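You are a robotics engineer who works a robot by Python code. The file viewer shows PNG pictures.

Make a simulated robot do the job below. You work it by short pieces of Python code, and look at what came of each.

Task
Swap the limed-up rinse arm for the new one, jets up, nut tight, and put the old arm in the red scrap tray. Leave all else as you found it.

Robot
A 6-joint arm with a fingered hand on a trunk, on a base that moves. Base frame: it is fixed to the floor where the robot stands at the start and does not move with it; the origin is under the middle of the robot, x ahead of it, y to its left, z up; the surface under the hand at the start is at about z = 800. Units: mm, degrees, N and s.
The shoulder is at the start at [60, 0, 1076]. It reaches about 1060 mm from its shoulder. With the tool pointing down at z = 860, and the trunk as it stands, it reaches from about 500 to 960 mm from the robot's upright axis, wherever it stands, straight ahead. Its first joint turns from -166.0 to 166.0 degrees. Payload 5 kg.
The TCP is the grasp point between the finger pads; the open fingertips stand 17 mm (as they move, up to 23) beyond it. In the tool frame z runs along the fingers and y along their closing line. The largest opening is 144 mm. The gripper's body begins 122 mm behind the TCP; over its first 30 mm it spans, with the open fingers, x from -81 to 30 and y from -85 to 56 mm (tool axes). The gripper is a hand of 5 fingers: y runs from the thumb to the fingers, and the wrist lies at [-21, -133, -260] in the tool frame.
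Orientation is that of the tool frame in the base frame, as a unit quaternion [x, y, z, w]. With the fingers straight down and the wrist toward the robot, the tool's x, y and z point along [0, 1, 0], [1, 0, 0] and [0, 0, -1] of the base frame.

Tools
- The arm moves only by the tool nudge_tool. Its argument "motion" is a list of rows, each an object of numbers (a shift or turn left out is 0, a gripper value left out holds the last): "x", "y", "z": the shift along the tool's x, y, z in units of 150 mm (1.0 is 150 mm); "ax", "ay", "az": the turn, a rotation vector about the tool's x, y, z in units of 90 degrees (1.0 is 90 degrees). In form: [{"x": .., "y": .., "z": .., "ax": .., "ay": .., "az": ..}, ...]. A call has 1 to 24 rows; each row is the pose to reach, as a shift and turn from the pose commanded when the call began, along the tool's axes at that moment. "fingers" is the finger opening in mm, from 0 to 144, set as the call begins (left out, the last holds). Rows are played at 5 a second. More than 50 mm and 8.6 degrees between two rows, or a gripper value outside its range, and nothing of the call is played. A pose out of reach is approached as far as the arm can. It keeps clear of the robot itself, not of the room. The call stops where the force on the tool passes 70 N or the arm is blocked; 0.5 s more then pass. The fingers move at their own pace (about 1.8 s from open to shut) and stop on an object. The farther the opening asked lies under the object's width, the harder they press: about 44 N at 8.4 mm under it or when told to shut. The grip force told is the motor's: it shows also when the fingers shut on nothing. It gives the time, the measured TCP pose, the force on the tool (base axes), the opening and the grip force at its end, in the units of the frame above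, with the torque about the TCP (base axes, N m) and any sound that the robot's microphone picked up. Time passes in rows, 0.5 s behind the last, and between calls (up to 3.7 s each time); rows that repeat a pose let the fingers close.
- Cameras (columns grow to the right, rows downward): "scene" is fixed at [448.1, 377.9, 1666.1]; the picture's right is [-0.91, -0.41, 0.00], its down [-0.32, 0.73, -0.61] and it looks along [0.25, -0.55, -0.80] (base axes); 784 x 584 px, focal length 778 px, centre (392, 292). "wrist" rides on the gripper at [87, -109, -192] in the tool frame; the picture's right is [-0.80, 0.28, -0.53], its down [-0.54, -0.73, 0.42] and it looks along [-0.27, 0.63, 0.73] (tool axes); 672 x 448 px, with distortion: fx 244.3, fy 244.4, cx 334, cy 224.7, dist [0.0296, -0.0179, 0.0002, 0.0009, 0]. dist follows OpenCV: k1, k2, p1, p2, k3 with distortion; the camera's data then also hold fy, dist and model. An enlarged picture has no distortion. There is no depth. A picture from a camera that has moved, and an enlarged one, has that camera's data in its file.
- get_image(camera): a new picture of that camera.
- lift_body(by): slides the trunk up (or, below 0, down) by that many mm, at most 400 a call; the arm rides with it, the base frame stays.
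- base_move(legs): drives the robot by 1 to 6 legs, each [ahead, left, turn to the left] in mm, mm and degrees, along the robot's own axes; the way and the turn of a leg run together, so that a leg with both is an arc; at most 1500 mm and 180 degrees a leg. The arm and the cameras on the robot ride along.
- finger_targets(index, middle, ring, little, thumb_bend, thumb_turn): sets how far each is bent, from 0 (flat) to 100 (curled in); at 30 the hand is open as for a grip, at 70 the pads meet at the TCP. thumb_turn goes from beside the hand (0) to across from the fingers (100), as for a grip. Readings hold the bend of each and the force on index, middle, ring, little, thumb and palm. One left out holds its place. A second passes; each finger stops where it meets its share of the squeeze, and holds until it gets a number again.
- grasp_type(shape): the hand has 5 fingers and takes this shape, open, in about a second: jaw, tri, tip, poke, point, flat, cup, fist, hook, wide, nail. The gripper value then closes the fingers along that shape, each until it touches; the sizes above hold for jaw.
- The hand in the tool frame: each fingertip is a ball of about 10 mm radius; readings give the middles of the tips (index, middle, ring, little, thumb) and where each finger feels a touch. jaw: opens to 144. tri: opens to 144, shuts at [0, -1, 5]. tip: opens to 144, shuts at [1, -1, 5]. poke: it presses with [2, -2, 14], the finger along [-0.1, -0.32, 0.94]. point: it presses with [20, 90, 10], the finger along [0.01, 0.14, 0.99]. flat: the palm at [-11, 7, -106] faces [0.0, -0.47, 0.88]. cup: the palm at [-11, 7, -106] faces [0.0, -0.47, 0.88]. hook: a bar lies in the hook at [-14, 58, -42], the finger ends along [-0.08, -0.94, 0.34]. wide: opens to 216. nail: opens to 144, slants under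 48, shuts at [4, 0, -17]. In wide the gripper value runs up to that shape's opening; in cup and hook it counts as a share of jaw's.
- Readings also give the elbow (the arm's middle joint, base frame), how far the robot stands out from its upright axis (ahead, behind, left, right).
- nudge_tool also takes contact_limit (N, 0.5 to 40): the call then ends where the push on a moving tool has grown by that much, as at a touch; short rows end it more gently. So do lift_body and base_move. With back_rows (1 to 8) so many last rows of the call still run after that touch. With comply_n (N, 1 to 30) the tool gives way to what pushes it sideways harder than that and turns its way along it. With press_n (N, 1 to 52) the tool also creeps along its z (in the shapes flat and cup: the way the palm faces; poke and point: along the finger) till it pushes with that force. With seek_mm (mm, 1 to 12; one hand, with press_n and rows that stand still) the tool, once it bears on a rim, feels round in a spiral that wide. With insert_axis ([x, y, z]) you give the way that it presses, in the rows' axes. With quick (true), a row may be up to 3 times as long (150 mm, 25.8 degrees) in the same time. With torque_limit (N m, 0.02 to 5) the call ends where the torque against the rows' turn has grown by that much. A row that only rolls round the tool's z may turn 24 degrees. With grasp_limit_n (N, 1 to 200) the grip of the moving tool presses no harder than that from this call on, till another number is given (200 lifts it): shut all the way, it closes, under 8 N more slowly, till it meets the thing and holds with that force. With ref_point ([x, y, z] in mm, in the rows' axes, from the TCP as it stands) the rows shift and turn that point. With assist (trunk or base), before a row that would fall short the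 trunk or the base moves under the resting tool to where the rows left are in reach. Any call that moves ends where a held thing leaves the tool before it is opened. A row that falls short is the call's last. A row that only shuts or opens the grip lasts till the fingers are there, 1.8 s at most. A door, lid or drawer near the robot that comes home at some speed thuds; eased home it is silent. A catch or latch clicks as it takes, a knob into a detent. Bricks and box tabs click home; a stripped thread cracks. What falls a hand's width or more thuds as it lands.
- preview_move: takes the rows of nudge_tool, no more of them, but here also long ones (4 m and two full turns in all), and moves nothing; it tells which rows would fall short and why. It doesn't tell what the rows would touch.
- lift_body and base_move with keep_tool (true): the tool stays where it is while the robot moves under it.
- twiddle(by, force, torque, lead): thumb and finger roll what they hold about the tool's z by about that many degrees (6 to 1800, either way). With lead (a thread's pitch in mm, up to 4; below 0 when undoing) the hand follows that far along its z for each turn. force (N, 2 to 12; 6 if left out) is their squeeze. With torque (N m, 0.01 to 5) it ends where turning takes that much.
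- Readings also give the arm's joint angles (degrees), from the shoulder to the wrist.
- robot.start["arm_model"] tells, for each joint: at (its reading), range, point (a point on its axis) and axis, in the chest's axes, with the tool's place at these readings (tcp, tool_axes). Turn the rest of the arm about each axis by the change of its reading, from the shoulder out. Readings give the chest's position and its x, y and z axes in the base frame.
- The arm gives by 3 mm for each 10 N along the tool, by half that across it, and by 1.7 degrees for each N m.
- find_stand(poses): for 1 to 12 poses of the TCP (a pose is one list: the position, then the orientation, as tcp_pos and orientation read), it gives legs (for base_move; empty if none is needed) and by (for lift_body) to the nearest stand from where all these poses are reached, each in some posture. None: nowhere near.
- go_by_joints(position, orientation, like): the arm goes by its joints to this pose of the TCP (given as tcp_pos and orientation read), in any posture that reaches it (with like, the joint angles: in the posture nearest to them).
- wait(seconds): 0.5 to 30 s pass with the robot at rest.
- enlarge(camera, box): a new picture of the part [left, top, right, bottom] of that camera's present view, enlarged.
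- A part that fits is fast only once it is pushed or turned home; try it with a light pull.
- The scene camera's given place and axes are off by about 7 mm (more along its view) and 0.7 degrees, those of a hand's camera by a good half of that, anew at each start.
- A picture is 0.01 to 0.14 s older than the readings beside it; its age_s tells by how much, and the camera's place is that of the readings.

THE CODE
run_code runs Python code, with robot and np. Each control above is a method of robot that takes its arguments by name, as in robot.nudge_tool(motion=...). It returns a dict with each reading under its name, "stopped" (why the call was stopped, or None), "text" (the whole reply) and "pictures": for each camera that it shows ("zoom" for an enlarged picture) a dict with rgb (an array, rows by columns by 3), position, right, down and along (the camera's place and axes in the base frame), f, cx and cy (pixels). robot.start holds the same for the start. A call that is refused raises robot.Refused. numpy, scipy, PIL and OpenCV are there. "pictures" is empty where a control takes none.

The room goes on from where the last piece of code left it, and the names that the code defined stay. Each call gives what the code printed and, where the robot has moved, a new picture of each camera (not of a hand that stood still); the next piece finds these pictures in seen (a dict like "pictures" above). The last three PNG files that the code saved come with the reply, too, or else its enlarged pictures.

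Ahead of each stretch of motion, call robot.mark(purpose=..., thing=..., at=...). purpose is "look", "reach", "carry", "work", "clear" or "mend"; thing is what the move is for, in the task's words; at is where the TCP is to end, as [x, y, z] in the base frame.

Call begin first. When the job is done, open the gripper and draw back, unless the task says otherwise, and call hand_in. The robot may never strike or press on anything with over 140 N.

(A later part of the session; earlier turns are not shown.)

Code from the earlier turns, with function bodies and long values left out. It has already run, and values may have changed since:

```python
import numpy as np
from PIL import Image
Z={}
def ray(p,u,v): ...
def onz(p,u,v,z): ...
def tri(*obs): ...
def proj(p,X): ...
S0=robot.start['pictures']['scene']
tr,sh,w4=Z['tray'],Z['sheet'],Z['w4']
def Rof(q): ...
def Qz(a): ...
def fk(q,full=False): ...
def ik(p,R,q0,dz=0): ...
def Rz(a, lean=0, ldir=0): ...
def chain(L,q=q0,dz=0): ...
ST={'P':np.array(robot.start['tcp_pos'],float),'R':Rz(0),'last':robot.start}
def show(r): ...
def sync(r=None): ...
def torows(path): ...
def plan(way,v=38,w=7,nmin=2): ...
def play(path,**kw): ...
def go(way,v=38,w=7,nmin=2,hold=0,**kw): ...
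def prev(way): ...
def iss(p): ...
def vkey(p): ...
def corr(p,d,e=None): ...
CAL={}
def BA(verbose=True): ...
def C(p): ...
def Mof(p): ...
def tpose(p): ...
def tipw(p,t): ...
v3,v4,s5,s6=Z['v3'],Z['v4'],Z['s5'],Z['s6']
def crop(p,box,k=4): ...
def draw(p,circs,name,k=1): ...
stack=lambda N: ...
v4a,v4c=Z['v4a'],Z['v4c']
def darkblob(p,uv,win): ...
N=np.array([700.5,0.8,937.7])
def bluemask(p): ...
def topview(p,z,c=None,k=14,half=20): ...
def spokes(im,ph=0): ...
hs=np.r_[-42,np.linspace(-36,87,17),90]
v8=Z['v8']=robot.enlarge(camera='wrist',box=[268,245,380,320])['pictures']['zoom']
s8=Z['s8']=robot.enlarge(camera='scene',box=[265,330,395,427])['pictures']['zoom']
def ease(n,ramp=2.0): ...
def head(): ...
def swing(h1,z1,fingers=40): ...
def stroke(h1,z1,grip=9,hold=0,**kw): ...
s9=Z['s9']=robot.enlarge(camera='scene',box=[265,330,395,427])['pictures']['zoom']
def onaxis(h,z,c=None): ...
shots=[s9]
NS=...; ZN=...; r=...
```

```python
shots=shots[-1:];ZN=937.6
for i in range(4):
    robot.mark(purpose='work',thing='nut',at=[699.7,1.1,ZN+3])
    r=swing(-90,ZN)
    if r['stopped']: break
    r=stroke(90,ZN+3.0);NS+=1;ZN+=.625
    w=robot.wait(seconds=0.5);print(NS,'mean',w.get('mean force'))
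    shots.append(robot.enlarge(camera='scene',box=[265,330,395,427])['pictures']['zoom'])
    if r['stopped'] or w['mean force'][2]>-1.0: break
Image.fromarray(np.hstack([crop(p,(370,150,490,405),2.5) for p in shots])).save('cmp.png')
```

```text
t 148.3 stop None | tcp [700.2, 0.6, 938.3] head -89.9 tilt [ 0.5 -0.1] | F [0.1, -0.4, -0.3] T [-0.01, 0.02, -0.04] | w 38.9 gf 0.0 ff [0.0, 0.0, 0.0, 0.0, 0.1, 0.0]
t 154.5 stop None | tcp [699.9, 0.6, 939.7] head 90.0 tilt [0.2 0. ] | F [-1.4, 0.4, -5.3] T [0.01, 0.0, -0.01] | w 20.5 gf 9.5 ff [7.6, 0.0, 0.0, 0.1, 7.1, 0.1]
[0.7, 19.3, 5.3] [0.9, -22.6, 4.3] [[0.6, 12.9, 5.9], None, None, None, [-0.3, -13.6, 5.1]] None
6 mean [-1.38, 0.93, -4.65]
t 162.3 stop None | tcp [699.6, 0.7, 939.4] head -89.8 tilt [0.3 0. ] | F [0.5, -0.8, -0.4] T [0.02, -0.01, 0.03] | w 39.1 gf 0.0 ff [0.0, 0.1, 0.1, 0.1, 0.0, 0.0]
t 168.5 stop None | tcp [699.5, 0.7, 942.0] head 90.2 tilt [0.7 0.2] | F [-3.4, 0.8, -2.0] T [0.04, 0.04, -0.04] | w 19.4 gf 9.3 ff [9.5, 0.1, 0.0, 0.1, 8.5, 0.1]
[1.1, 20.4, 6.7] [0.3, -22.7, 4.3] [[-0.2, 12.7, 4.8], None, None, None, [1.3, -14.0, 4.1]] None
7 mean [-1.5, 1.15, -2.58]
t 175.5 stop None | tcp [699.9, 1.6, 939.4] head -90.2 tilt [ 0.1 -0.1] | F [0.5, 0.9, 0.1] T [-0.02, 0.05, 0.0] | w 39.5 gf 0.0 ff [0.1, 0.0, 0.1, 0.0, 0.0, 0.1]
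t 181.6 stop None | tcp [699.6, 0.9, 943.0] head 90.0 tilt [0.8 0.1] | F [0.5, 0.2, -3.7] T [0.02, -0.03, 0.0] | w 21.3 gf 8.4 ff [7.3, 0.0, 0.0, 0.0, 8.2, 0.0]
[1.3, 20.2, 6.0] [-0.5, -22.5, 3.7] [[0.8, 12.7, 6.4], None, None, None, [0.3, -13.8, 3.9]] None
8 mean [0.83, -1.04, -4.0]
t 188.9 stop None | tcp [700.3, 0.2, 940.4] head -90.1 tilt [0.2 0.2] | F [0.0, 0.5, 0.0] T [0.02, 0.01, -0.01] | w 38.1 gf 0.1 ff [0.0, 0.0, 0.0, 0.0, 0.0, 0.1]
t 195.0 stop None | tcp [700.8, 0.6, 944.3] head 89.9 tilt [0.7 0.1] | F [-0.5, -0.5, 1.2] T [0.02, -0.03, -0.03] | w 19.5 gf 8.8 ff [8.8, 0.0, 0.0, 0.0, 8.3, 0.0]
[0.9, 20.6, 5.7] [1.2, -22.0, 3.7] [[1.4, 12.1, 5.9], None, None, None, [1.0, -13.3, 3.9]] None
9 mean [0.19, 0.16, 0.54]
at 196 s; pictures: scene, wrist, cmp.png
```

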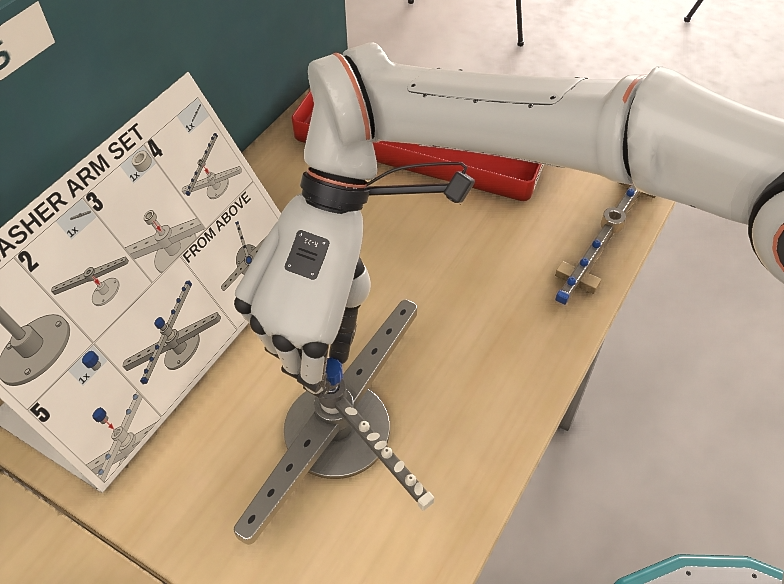

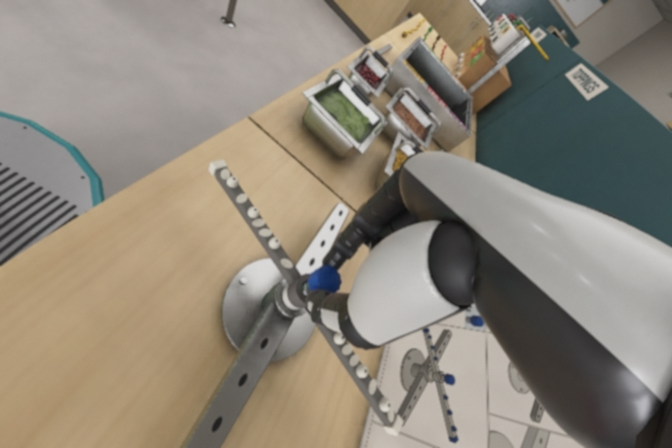

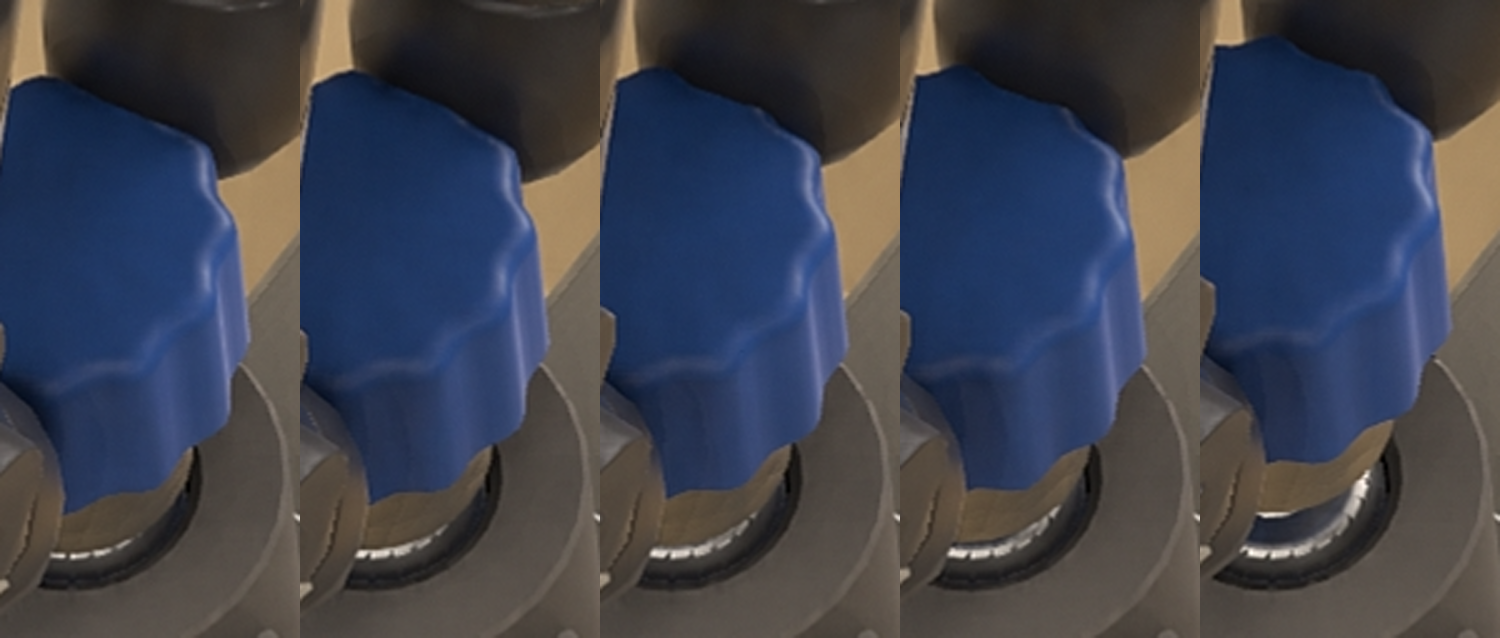

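```python
vn=Z['vn_free']=robot.enlarge(camera='wrist',box=[268,245,380,320])['pictures']['zoom']
print(tpose(vn)[0],ST['P'],ST['last']['tcp_pos'])
OFF_P=ST['P'].copy()
PK=np.array([585,-115.])
q=np.array(ST['last']['joint angles'])
chain([('up',[700,1,975],Rz(90)),('over',[*PK,930],Rz(40)),('down',[*PK,831],Rz(35)),('up',[*PK,900],Rz(30)),('mid',[650,-50,970],Rz(-20)),('ab',[700,1,960],Rz(-77)),('hub',[700,1,903],Rz(-77))],q)
robot.mark(purpose='carry',thing='nut',at=[585,-115,831])
P=ST['P'].copy()
r=play([(P+[0,0,d],Rz(90)) for d in(2,5,9,14)],contact_limit=5)
if not r['stopped']:
    r=go([([699,0,975],Rz(88)),([640,-60,975],Rz(60)),([PK[0]+2,PK[1]+2,900],Rz(38)),([*PK,846],Rz(35))],v=30)
    sp=Z['sp']=robot.enlarge(camera='scene',box=[265,330,395,427])['pictures']['zoom']
    u,v=proj(C(S0),[*PK,825])
    Z['spk']=robot.enlarge(camera='scene',box=[int(u-65),int(v-55),int(u+65),int(v+42)])['pictures']['zoom']
    Z['vpk']=robot.enlarge(camera='wrist',box=[268,245,380,320])['pictures']['zoom']
```

```text
[700.6  -0.9 942.4] [699.7   1.1 942.5] [700.8, 0.6, 944.3]
up           [  11.3   42.8    0.    62.9    5.   101.3 -139.8] 0.0 0.0
over         [  26.4   16.1    0.   110.7   33.3   55.8 -112.9] 0.0 0.0
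down         [  26.    24.6    0.   115.5   50.2   42.8 -121.9] 0.0 0.0
up           [  25.4   15.8    0.   116.1   42.1   44.2 -107.5] 0.0 0.0
mid          [  3.    8.7   0.  114.1 -32.9  27.4  30.9] 0.0 0.0
ab           [-12.1  30.8   0.   84.3 -63.6  82.5  81.5] 0.0 0.0
hub          [-12.1  34.5   0.   87.  -63.2  76.4  88.2] 0.0 0.0
t 196.7 stop None | tcp [699.3, -0.3, 958.5] head 89.7 tilt [ 0.5 -0. ] | F [0.7, -0.2, -0.1] T [0.0, -0.04, 0.02] | w 19.4 gf 8.8 ff [8.4, 0.1, 0.0, 0.0, 8.4, 0.1]
t 199.9 stop None | tcp [584.2, -114.4, 846.7] head 35.4 tilt [ 0.2 -0.2] | F [-1.2, 0.6, -0.2] T [-0.01, -0.04, 0.02] | w 19.4 gf 8.7 ff [8.5, 0.1, 0.0, 0.1, 8.5, 0.1]
at 200 s; pictures: scene, wrist, 106_zoom.png, 107_zoom.png, 108_zoom.png
```

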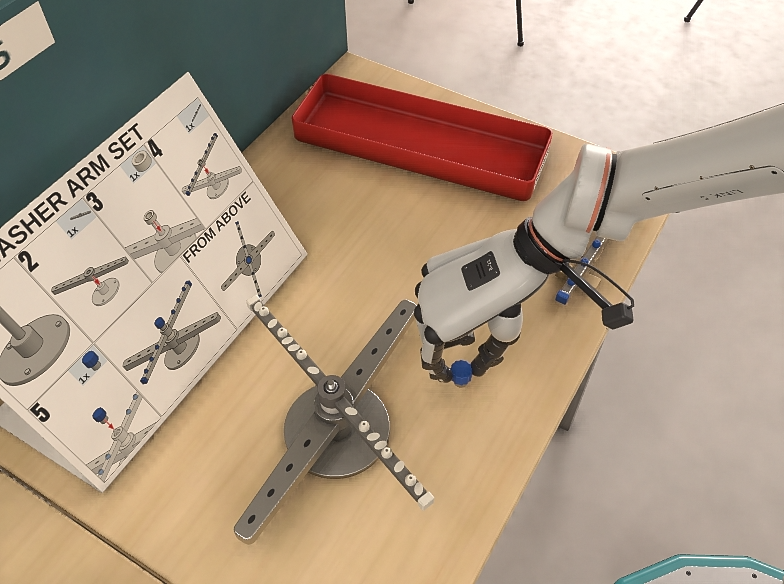

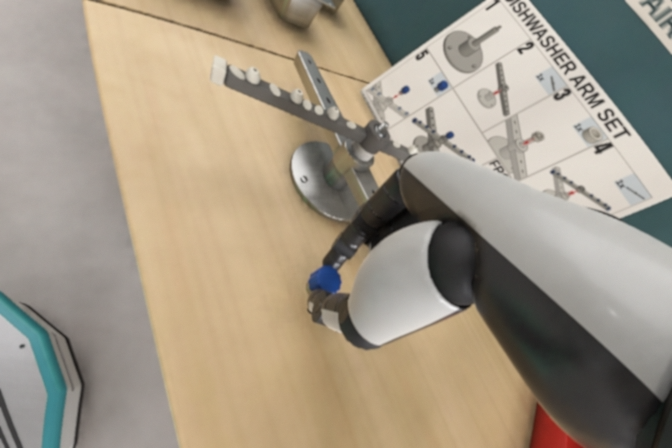

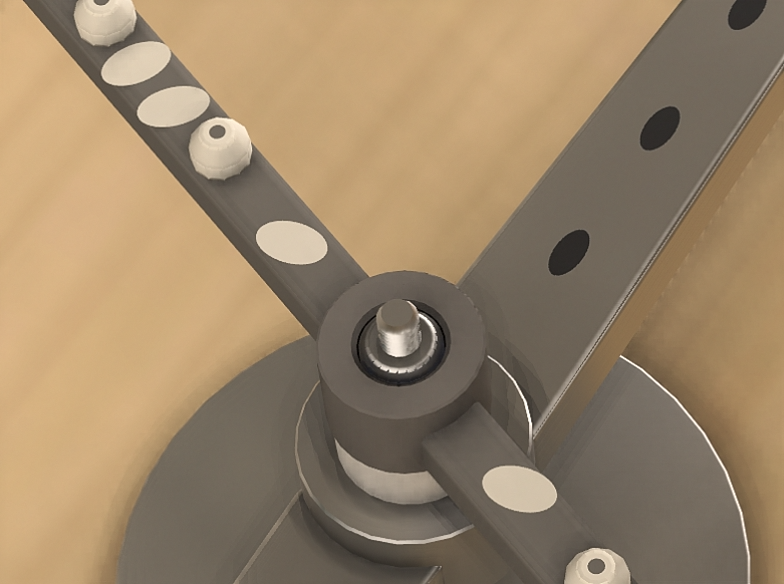

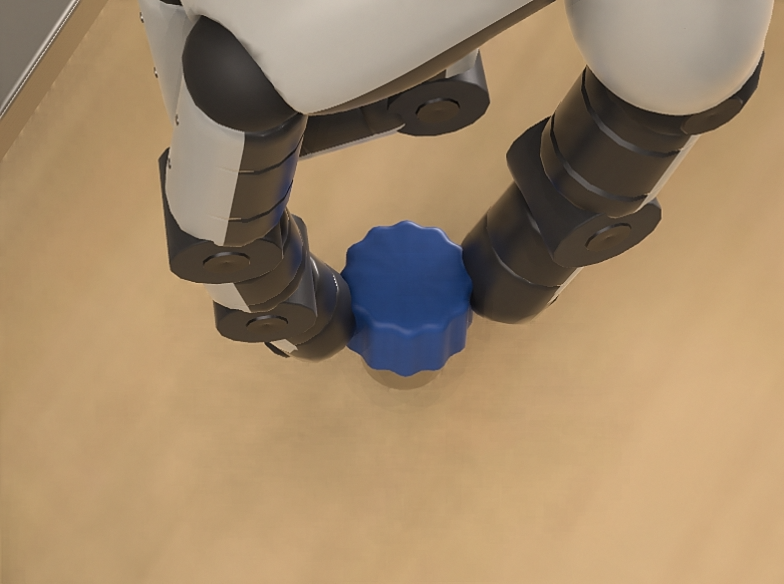

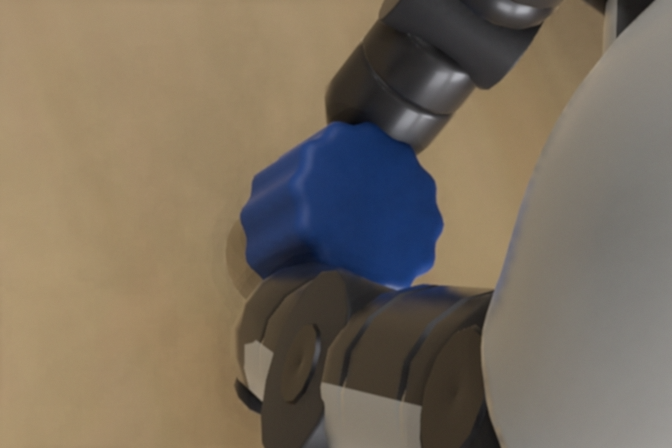

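```python
P=ST['P'].copy()
r=play([([*PK,z],Rz(35)) for z in(842,838,835,833.5,832,830.5,829,827.5,826,824.5)],contact_limit=2.5)
w=robot.wait(seconds=0.5);print(w['mean force'],w['tcp_pos'])
Z['vpk2']=robot.enlarge(camera='wrist',box=[268,245,380,320])['pictures']['zoom'];print(tpose(Z['vpk2'])[0])
u,v=proj(C(S0),[*PK,825]);PKBOX=[int(u-65),int(v-55),int(u+65),int(v+42)]
Z['spk2']=robot.enlarge(camera='scene',box=PKBOX)['pictures']['zoom']
```

```text
t 202.1 stop stopped in row 8: the force on the tool changed by as much as was asked; the commanded pose now lies on the row's line, as far along as the tool got | tcp [584.9, -116.3, 831.5] head 35.4 tilt [ 0.2 -0.2] | F [0.7, -0.1, 1.1] T [0.01, -0.01, -0.04] | w 19.3 gf 8.9 ff [8.7, 0.0, 0.0, 0.1, 8.7, 0.0]
clock: 202.1
tcp_pos: [584.9, -116.3, 831.5]
orientation: [0.459, 0.889, -0.001, 0.002]
ft_force: [0.7, -0.1, 1.1]
ft_torque: [0.01, -0.01, -0.04]
grip_width: 19.3
grasp_force: 8.9
shape: tip
bend: [64.0, 100.0, 100.0, 100.0, 64.0, 100.0]
finger forces: [8.7, 0.0, 0.0, 0.1, 8.7, 0.0]
fingertips: [[0.8, 18.7, 6.2], [-12.1, -3.3, -82.8], [-35.8, -5.9, -93.0], [-52.8, -6.6, -99.6], [0.9, -22.2, 3.8]]
touch: [[0.9, 12.5, 6.4], -, -, -, [0.5, -13.7, 5.6]]
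joint angles: [26.2, 24.5, 0.0, 115.6, 50.3, 43.1, -122.7]
elbow: [220.0, -81.3, 1381.8]
joints allow a turn about the tool's z of: [40.0, -70.0]
trunk travel left (down, up): [-485.0, 105.0]
robot x, y, heading: [-0.1, 1.2, 0.1]
stands out: [662.0, 319.0, 319.0, 319.0]
chest position: [1.8, -1.3, 1075.3]
chest axes: [[1.0, 0.0, -0.001], [0.0, 1.0, 0.0001], [0.001, -0.0001, 1.0]]
stopped in row 8: the force on the tool changed by as much as was asked; the commanded pose now lies on the row's line, as far along as the tool got
[-0.14, 0.2, 0.75] [585.0, -116.2, 831.5]
[ 584.5 -115.4  829.3]
at 203 s; pictures: scene, wrist, 112_zoom.png, 113_zoom.png
```

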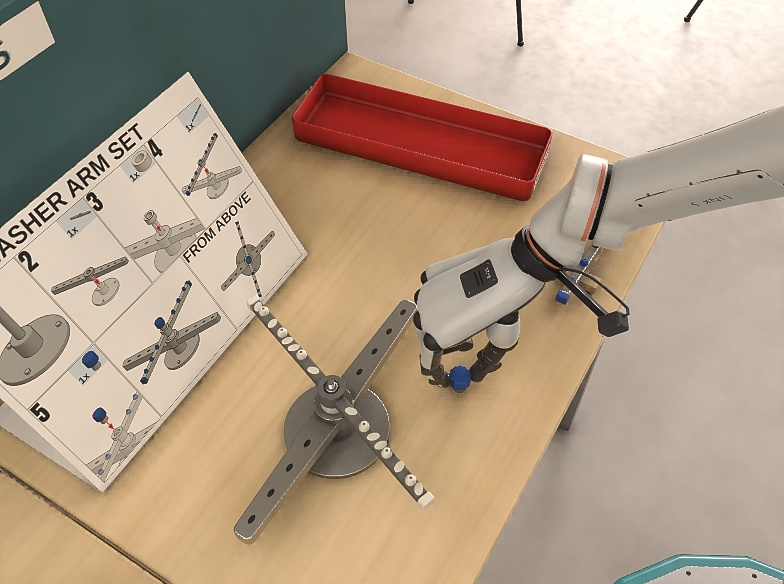

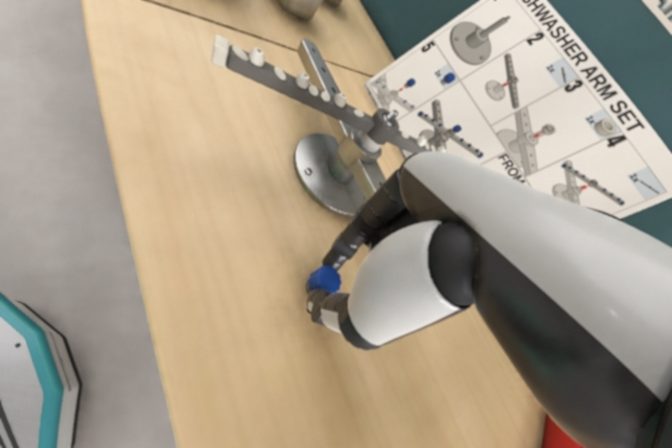

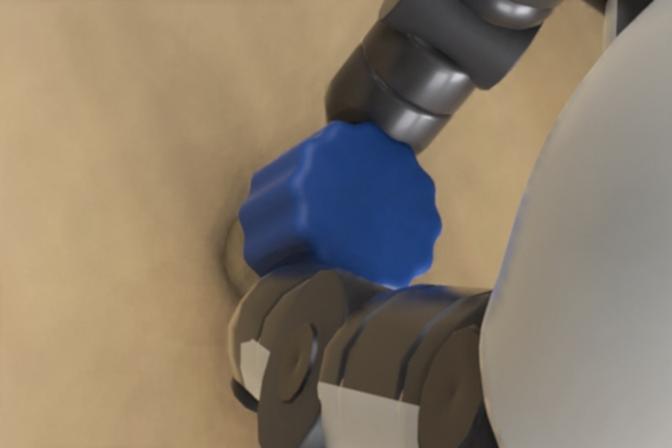

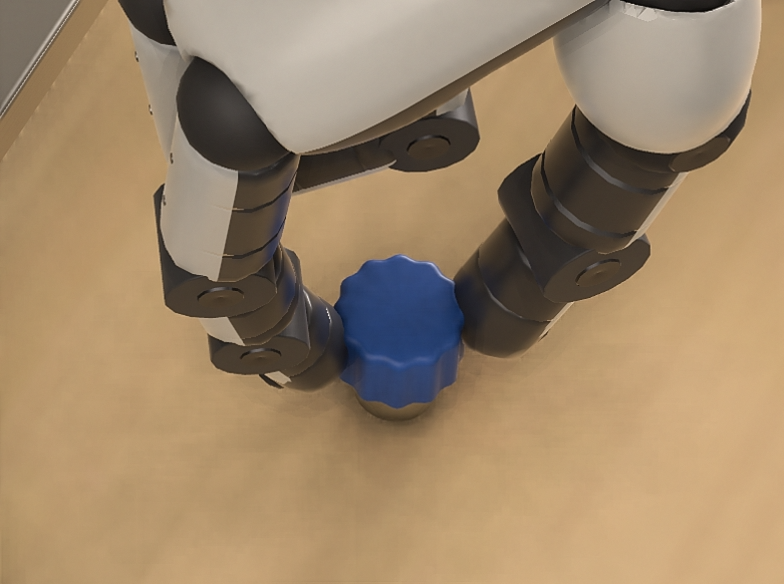

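```python
ST['R']=Rz(35);ST['P']=np.array([585,-115.3,830.2]);PKZ=830.2
robot.mark(purpose='clear',thing='nut',at=[585,-115,875])
P=ST['P'].copy()
r=play([(P,Rz(35)),(P+[0,0,4],Rz(35)),(P+[0,0,16],Rz(35)),(P+[0,0,40],Rz(35))],fingers=50)
robot.mark(purpose='reach',thing='limed-up rinse arm',at=[700.5,0.8,903])
r=go([([600,-100,925],Rz(20)),([660,-40,962],Rz(-35)),([700.5,0.8,940],Rz(-77))],v=30,w=7.3)
vh=Z['vh']=robot.enlarge(camera='wrist',box=[240,245,370,345])['pictures']['zoom'];print(tpose(vh)[0])
Z['spk3']=robot.enlarge(camera='scene',box=PKBOX)['pictures']['zoom']
H=np.array([700.5,0.8,905.7])
draw(vh,[(H,16,(255,0,0)),(H,9,(255,255,0)),(H-[0,0,20],16,(255,0,255)),(H+[0,0,9],4,(0,255,0))],'d1.png',1.5)
Image.fromarray(Z['spk3']['rgb']).save('d2.png')
```

```text
t 204.9 stop None | tcp [585.7, -116.8, 871.2] head 35.2 tilt [ 0.3 -0.2] | F [-0.4, 0.0, -0.3] T [-0.05, 0.01, 0.02] | w 49.5 gf 0.0 ff [0.0, 0.0, 0.0, 0.0, 0.1, 0.0]
t 208.7 stop None | tcp [700.1, 1.6, 940.9] head -77.0 tilt [0.1 0.1] | F [0.0, -0.2, 0.3] T [0.01, -0.02, 0.01] | w 49.5 gf 0.1 ff [0.1, 0.0, 0.0, 0.0, 0.0, 0.0]
[699.4   1.2 938.5]
at 209 s; pictures: scene, wrist, d1.png, d2.png
```

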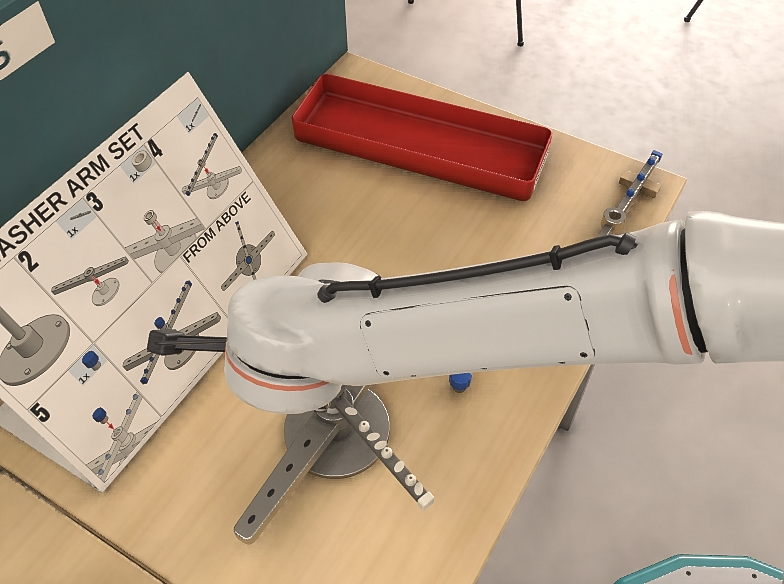

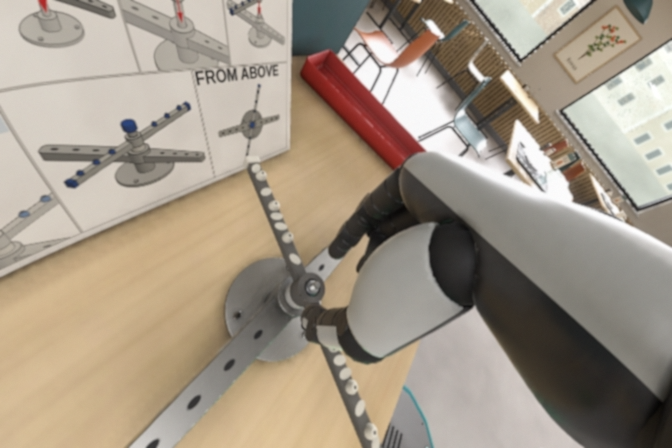

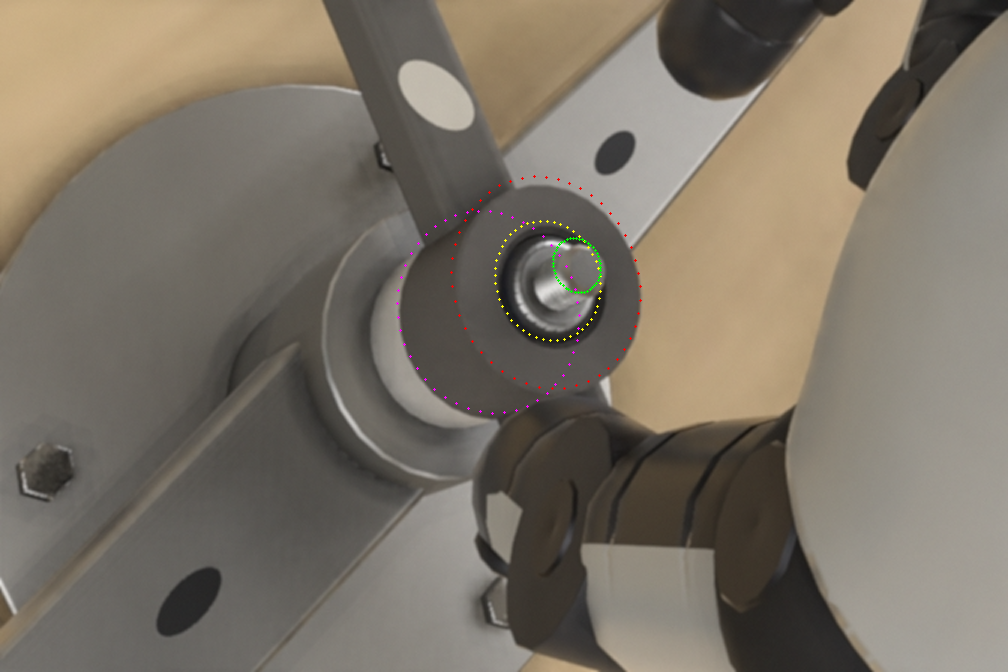

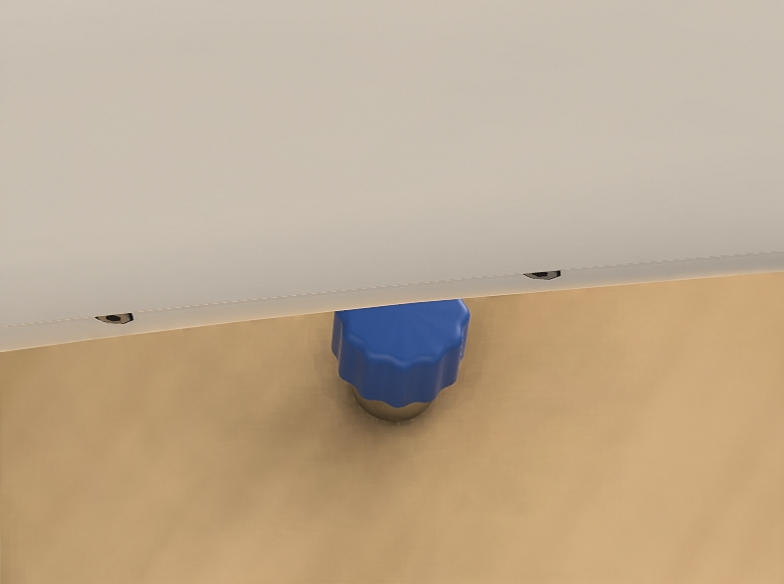

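```python
HP=np.array([700.9,1.0,903.3])
r=go([(HP+[0,0,15],Rz(-77)),(HP,Rz(-77))],v=12,fingers=48)
r=play([(HP,Rz(-77))]*2,fingers=0,grasp_limit_n=14);print(r['fingertips'],r.get('touch'),r.get('mean force'))
vg=Z['vg_old']=robot.enlarge(camera='wrist',box=[240,235,380,335])['pictures']['zoom'];print(tpose(vg)[0])
robot.mark(purpose='carry',thing='limed-up rinse arm',at=[778,-500,822])
r=play([(HP+[0,0,d],Rz(-77)) for d in(2,5,9,14,19,24,29,34,40)],contact_limit=10)
vg2=Z['vg_old2']=robot.enlarge(camera='wrist',box=[240,235,380,335])['pictures']['zoom']
w=robot.wait(seconds=.5);print(w['mean force'],w['ft_torque'])
```

```text
t 210.0 stop None | tcp [701.2, 1.3, 905.1] head -77.0 tilt [0.1 0. ] | F [-0.6, -0.7, 0.1] T [-0.02, 0.0, 0.01] | w 47.4 gf 0.0 ff [0.1, 0.0, 0.0, 0.1, 0.0, 0.0]
t 211.7 stop None | tcp [701.1, 1.6, 904.7] head -77.0 tilt [0.1 0.1] | F [0.2, 0.4, 0.6] T [0.0, 0.03, 0.01] | w 29.6 gf 10.5 ff [7.6, 0.0, 0.0, 0.0, 8.1, 0.0]
[[1.8, 25.1, 4.4], [-12.3, -6.4, -73.2], [-34.8, -9.3, -83.8], [-51.3, -10.3, -93.4], [-0.1, -23.1, 3.8]] [[-1.0, 16.9, 5.4], None, None, None, [-0.1, -14.1, 3.6]] [-0.1, 0.0, 0.04]
[702.2   1.7 904.3]
t 213.9 stop None | tcp [700.2, 0.4, 945.4] head -76.9 tilt [0.2 0.1] | F [-0.8, -0.2, -0.5] T [0.0, -0.01, 0.0] | w 27.9 gf 14.2 ff [10.5, 0.1, 0.0, 0.0, 10.7, 0.1]
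[0.15, 0.01, -1.9] [0.01, 0.0, 0.01]
at 214 s; pictures: scene, wrist, 122_zoom.png, 124_zoom.png
```

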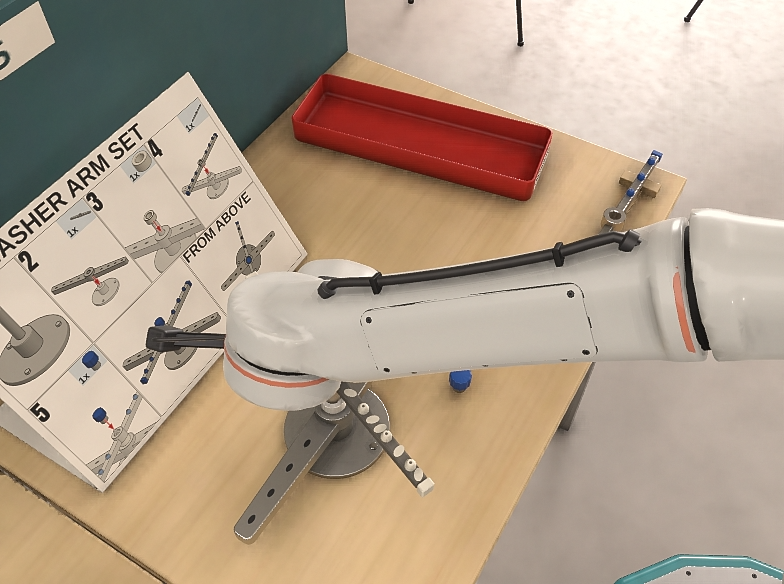

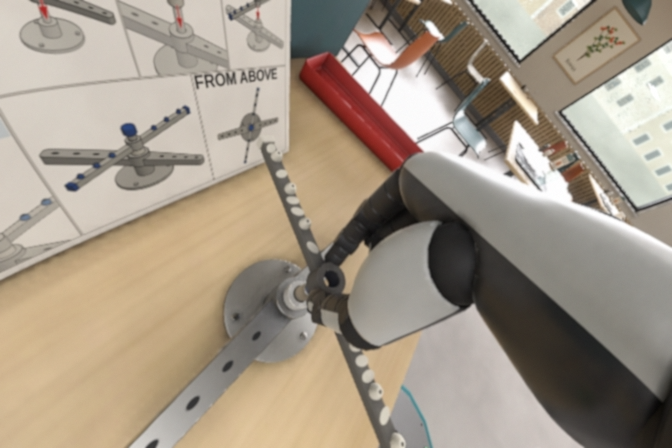

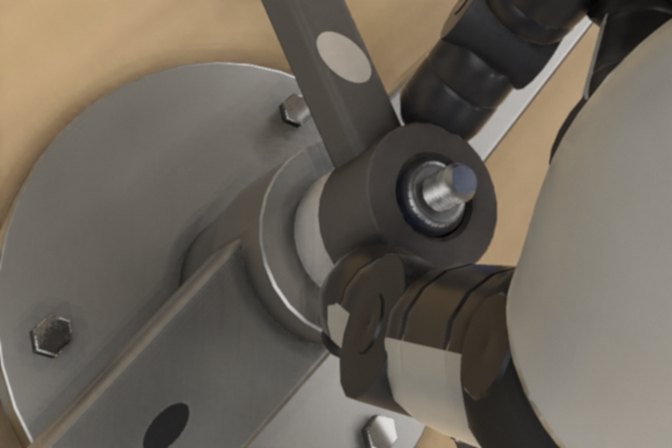

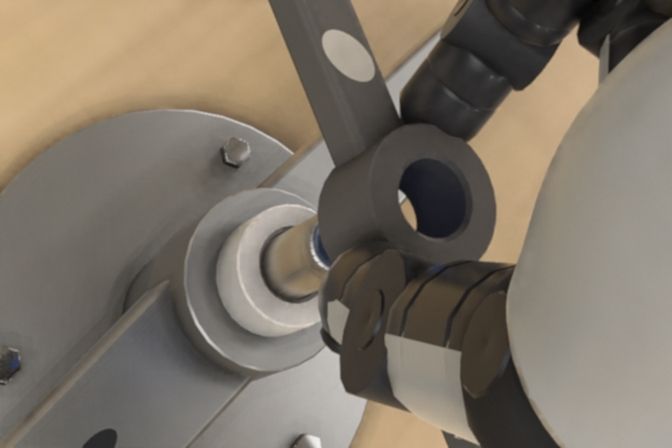

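```python
vt=Z['vt']=robot.enlarge(camera='wrist',box=[240,35,450,200])['pictures']['zoom']
vf=robot.get_image(camera='wrist')['pictures']['wrist']
for z in(846,850,854):
    print(z,[onz(C(tr),u,v,z) for u,v in[(28,250),(117,124),(741,275),(683,422)]],[proj(C(vt),onz(C(tr),u,v,z)) for u,v in[(33,249),(122,128)]])
print(onz(C(tr),672,470,802),onz(C(tr),48,308,802))
for k in('jetB1','jetB2','jetB3'): print(k,proj(C(vt),CAL['X'][k]+[0,0,40]))
st=robot.enlarge(camera='scene',box=[320,370,450,500])['pictures']['zoom']
for k in('jetA1','jetA2','jetA3'): print(k,proj(C(st),CAL['X'][k]+[0,0,40]))
```

```text
846 [array([1000.2, -440. ,  846. ]), array([1006. , -566.7,  846. ]), array([ 608.9, -587.8,  846. ]), array([ 602.9, -459.4,  846. ])] [array([229.3,  70.7]), array([295.3,  50.3])]
850 [array([ 997.5, -436. ,  850. ]), array([1003.3, -562.1,  850. ]), array([ 608.2, -583.1,  850. ]), array([ 602.2, -455.3,  850. ])] [array([231.2,  69.4]), array([297.2,  49.1])]
854 [array([ 994.9, -432.1,  854. ]), array([1000.6, -557.5,  854. ]), array([ 607.4, -578.4,  854. ]), array([ 601.4, -451.3,  854. ])] [array([233.1,  68.1]), array([299.2,  47.8])]
[ 604.8 -465.   802. ] [ 992.8 -441.8  802. ]
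jetB1 [224.  508.5]
jetB2 [180.3 411.8]
jetB3 [139.6 321.7]
jetA1 [291.8 165.7]
jetA2 [398.4 283.6]
jetA3 [511.5 410.8]
at 214 s; pictures: 127_zoom.png, 129_zoom.png
```

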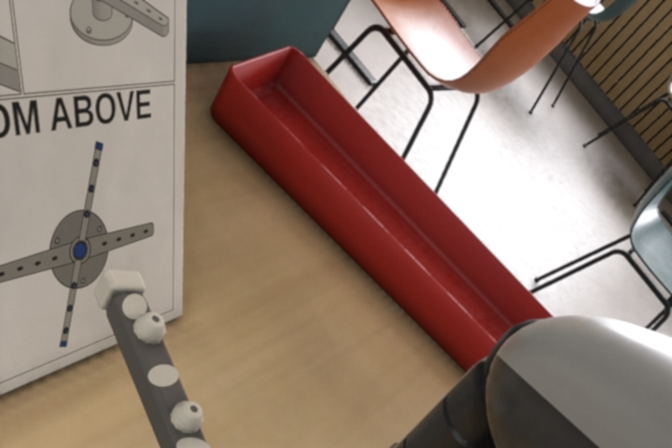

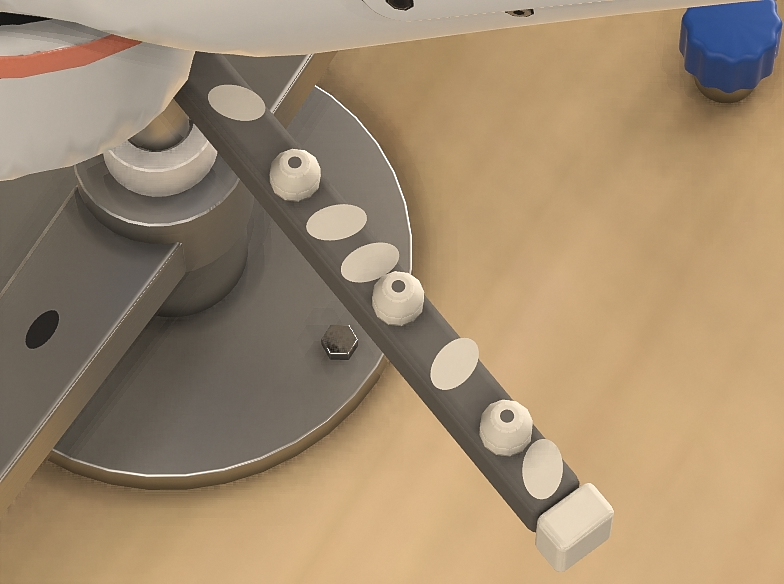

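```python
TP=np.array([793,-507.5])
prev([([*TP,890],Rz(-47.5)),([*TP,818],Rz(-47.5))])
chain([('a',[695,-250,958],Rz(-63)),('b',[*TP,890],Rz(-47.5)),('c',[*TP,820],Rz(-47.5))],np.array(ST['last']['joint angles']))
robot.mark(purpose='carry',thing='limed-up rinse arm',at=[793,-507.5,822])
r=go([([699,-15,958],Rz(-76.5)),([700,-270,958],Rz(-62)),([780,-490,925],Rz(-48.5)),([*TP,885],Rz(-47.5))],v=29,w=5)
vt2=Z['vt2']=robot.enlarge(camera='wrist',box=[150,100,480,448])['pictures']['zoom']
st2=Z['st2']=robot.enlarge(camera='scene',box=[280,40,570,220])['pictures']['zoom']
```

```text
every row is in reach
fingertips at the last pose, as now bent (base frame): [[811.0, -525.0, 814.0], [781.0, -513.0, 903.0], [763.0, -527.0, 913.0], [749.0, -537.0, 920.0], [779.0, -490.0, 816.0]]
a            [ 14.2  26.3   0.   91.5 -54.4  50.9  61.2] 0.0 0.0
b            [ 34.   69.3   0.   28.1 -25.6  54.8   4. ] 0.0 0.0
c            [ 34.   72.7   0.   31.6 -24.8  46.7   8.3] 0.0 0.0
t 220.0 stop None | tcp [793.1, -506.7, 887.6] head -47.4 tilt [0.5 0.1] | F [0.2, 0.0, -1.9] T [0.0, -0.03, 0.04] | w 28.9 gf 14.3 ff [11.4, 0.0, 0.0, 0.0, 11.6, 0.0]
at 220 s; pictures: scene, wrist, 132_zoom.png, 133_zoom.png
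```

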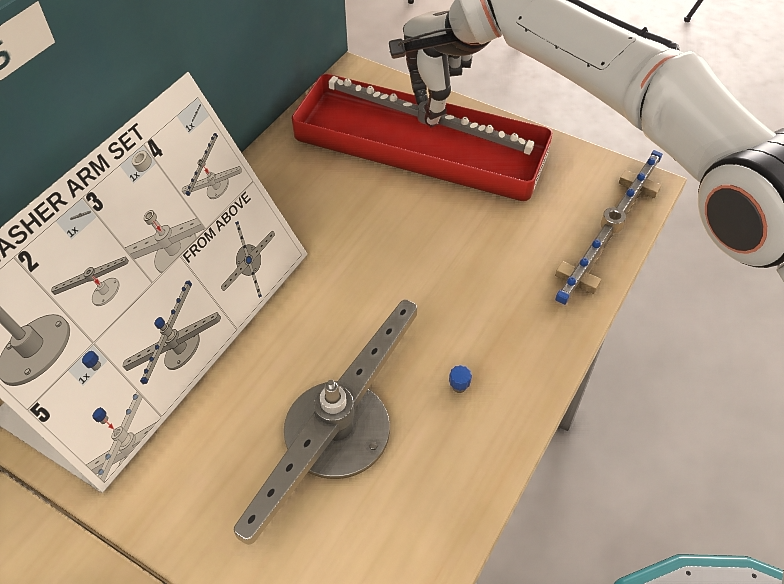

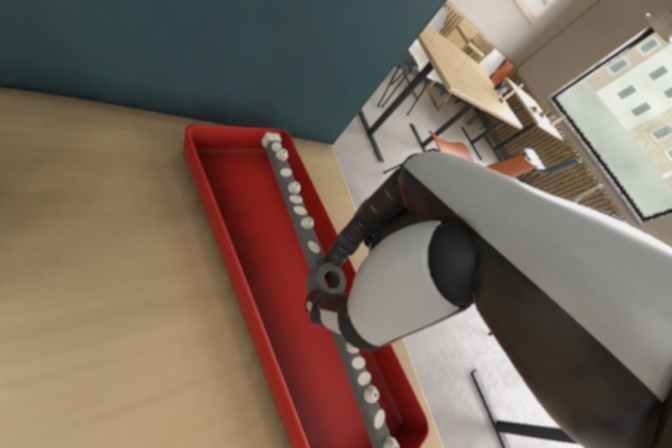

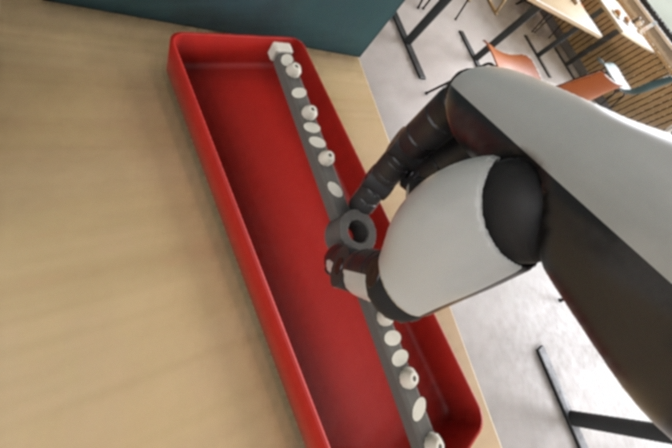

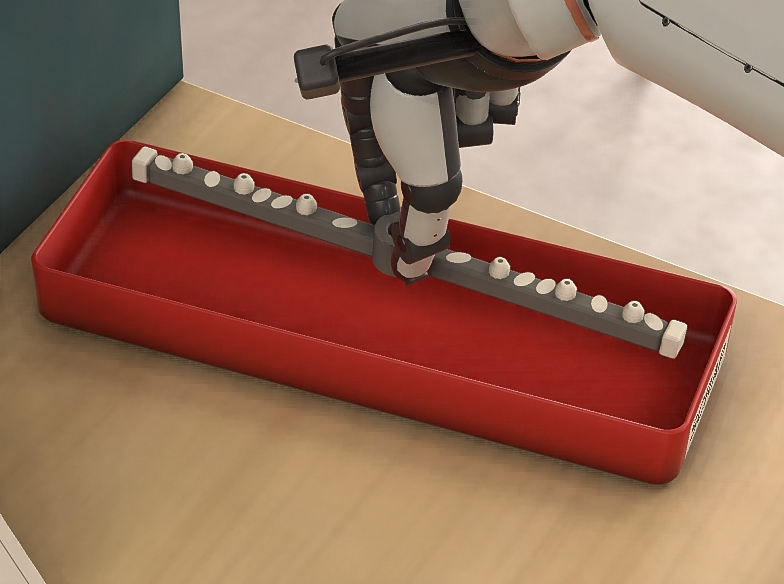

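```python
a=tri((C(st2),183,157),(C(vt2),297,68));b=tri((C(st2),635,305),(C(vt2),437,445));c=tri((C(st2),567,283),(C(vt2),413,379))
print(a,b,c)
d=(a[0]-c[0])/np.linalg.norm(a[0]-c[0]);print('dir',np.degrees(np.arctan2(d[1],d[0])),np.degrees(np.arcsin(d[2])),'ends',a[0]+d*27,c[0]-d*67)
print('tray',tri((C(st2),33,260),(C(vt2),172,34)),tri((C(st2),122,141),(C(vt2),299,39)),tri((C(st2),737,290),(C(vt2),481,424)))
sn=Z['sn']=robot.enlarge(camera='scene',box=[530,140,700,315])['pictures']['zoom']
sn2=Z['sn2']=robot.enlarge(camera='scene',box=[550,168,680,265])['pictures']['zoom']
sb=Z['sb']=robot.enlarge(camera='scene',box=[265,350,395,447])['pictures']['zoom']
```

```text
(array([ 930.7, -512.4,  892.3]), [0.6, 0.6]) (array([ 652.2, -507.2,  881.5]), [1.7, 1.7]) (array([ 691.9, -506.8,  884.5]), [1.1, 1.1])
dir -1.3339959674502975 1.8780924971828599 ends [ 957.7 -513.   893.2] [ 624.9 -505.2  882.3]
tray (array([ 997. , -441.3,  848.4]), [0.4, 0.4]) (array([ 997.4, -557.4,  853.5]), [0.8, 0.8]) (array([ 610.9, -581.1,  846. ]), [3.1, 3.1])
at 220 s; pictures: 135_zoom.png, 136_zoom.png, 137_zoom.png
```

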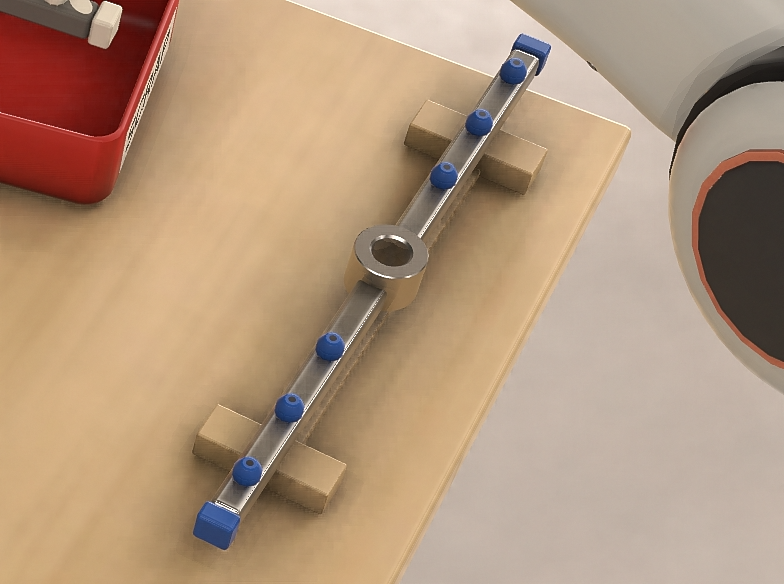

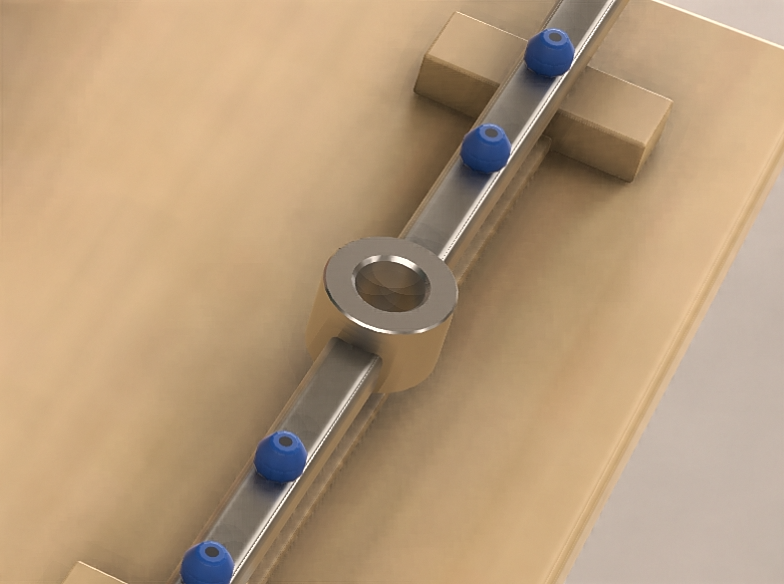

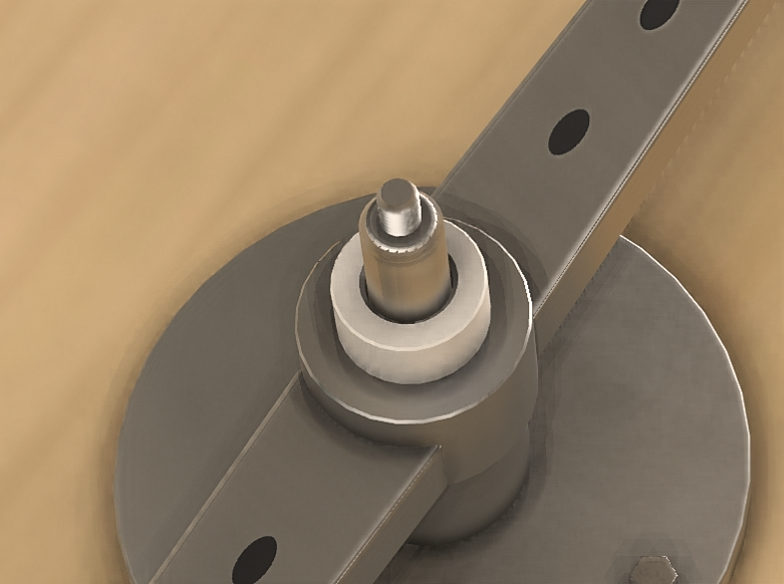

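```python
TP=np.array([798,-507.])
r=go([([797,-507,865],Rz(-45.5)),([*TP,836],Rz(-45))],v=14)
r=play([([*TP,z],Rz(-45)) for z in(832,829,827,825,823,821,819,817,815)],contact_limit=3.5)
w=robot.wait(seconds=.5);print(w['mean force'],w['ft_torque'])
vt3=Z['vt3']=robot.enlarge(camera='wrist',box=[150,100,480,448])['pictures']['zoom'];print(tpose(vt3)[0])
```

```text
t 221.5 stop None | tcp [797.4, -506.4, 838.2] head -45.2 tilt [0.6 0. ] | F [0.6, 0.2, -1.7] T [0.03, 0.0, -0.04] | w 28.9 gf 13.9 ff [11.4, 0.1, 0.0, 0.1, 11.5, 0.0]
t 223.4 stop stopped in row 7: the force on the tool changed by as much as was asked; the commanded pose now lies on the row's line, as far along as the tool got | tcp [799.1, -506.9, 826.5] head -45.2 tilt [ 0.5 -0. ] | F [1.2, -0.1, 0.4] T [0.05, 0.05, -0.04] | w 28.9 gf 14.2 ff [11.6, 0.0, 0.0, 0.1, 11.8, 0.1]
clock: 223.4
tcp_pos: [799.1, -506.9, 826.5]
orientation: [0.925, 0.381, 0.004, 0.002]
ft_force: [1.2, -0.1, 0.4]
ft_torque: [0.05, 0.05, -0.04]
grip_width: 28.9
grasp_force: 14.2
shape: tip
bend: [62.0, 100.0, 100.0, 100.0, 63.0, 100.0]
finger forces: [11.6, 0.0, 0.0, 0.1, 11.8, 0.1]
fingertips: [[-0.1, 24.4, 4.6], [-12.8, -4.4, -83.4], [-35.0, -6.3, -92.9], [-51.7, -8.4, -99.7], [0.8, -23.1, 4.6]]
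touch: [[-1.6, 17.2, 4.3], -, -, -, [-1.0, -14.0, 4.4]]
joint angles: [34.3, 72.7, 0.0, 30.6, -21.9, 46.8, 4.2]
elbow: [349.0, -197.4, 1143.0]
joints allow a turn about the tool's z of: [10.0, -20.0]
trunk travel left (down, up): [-485.0, 105.0]
robot x, y, heading: [-0.1, 1.2, 0.1]
stands out: [858.0, 319.0, 319.0, 593.0]
chest position: [3.4, -0.9, 1075.5]
chest axes: [[1.0, 0.0, -0.0017], [0.0, 1.0, 0.001], [0.0017, -0.001, 1.0]]
stopped in row 7: the force on the tool changed by as much as was asked; the commanded pose now lies on the row's line, as far along as the tool got
[0.09, -0.46, -0.31] [-0.02, 0.04, 0.01]
[ 799.2 -508.6  826.1]
at 224 s; pictures: scene, wrist, 141_zoom.png
```

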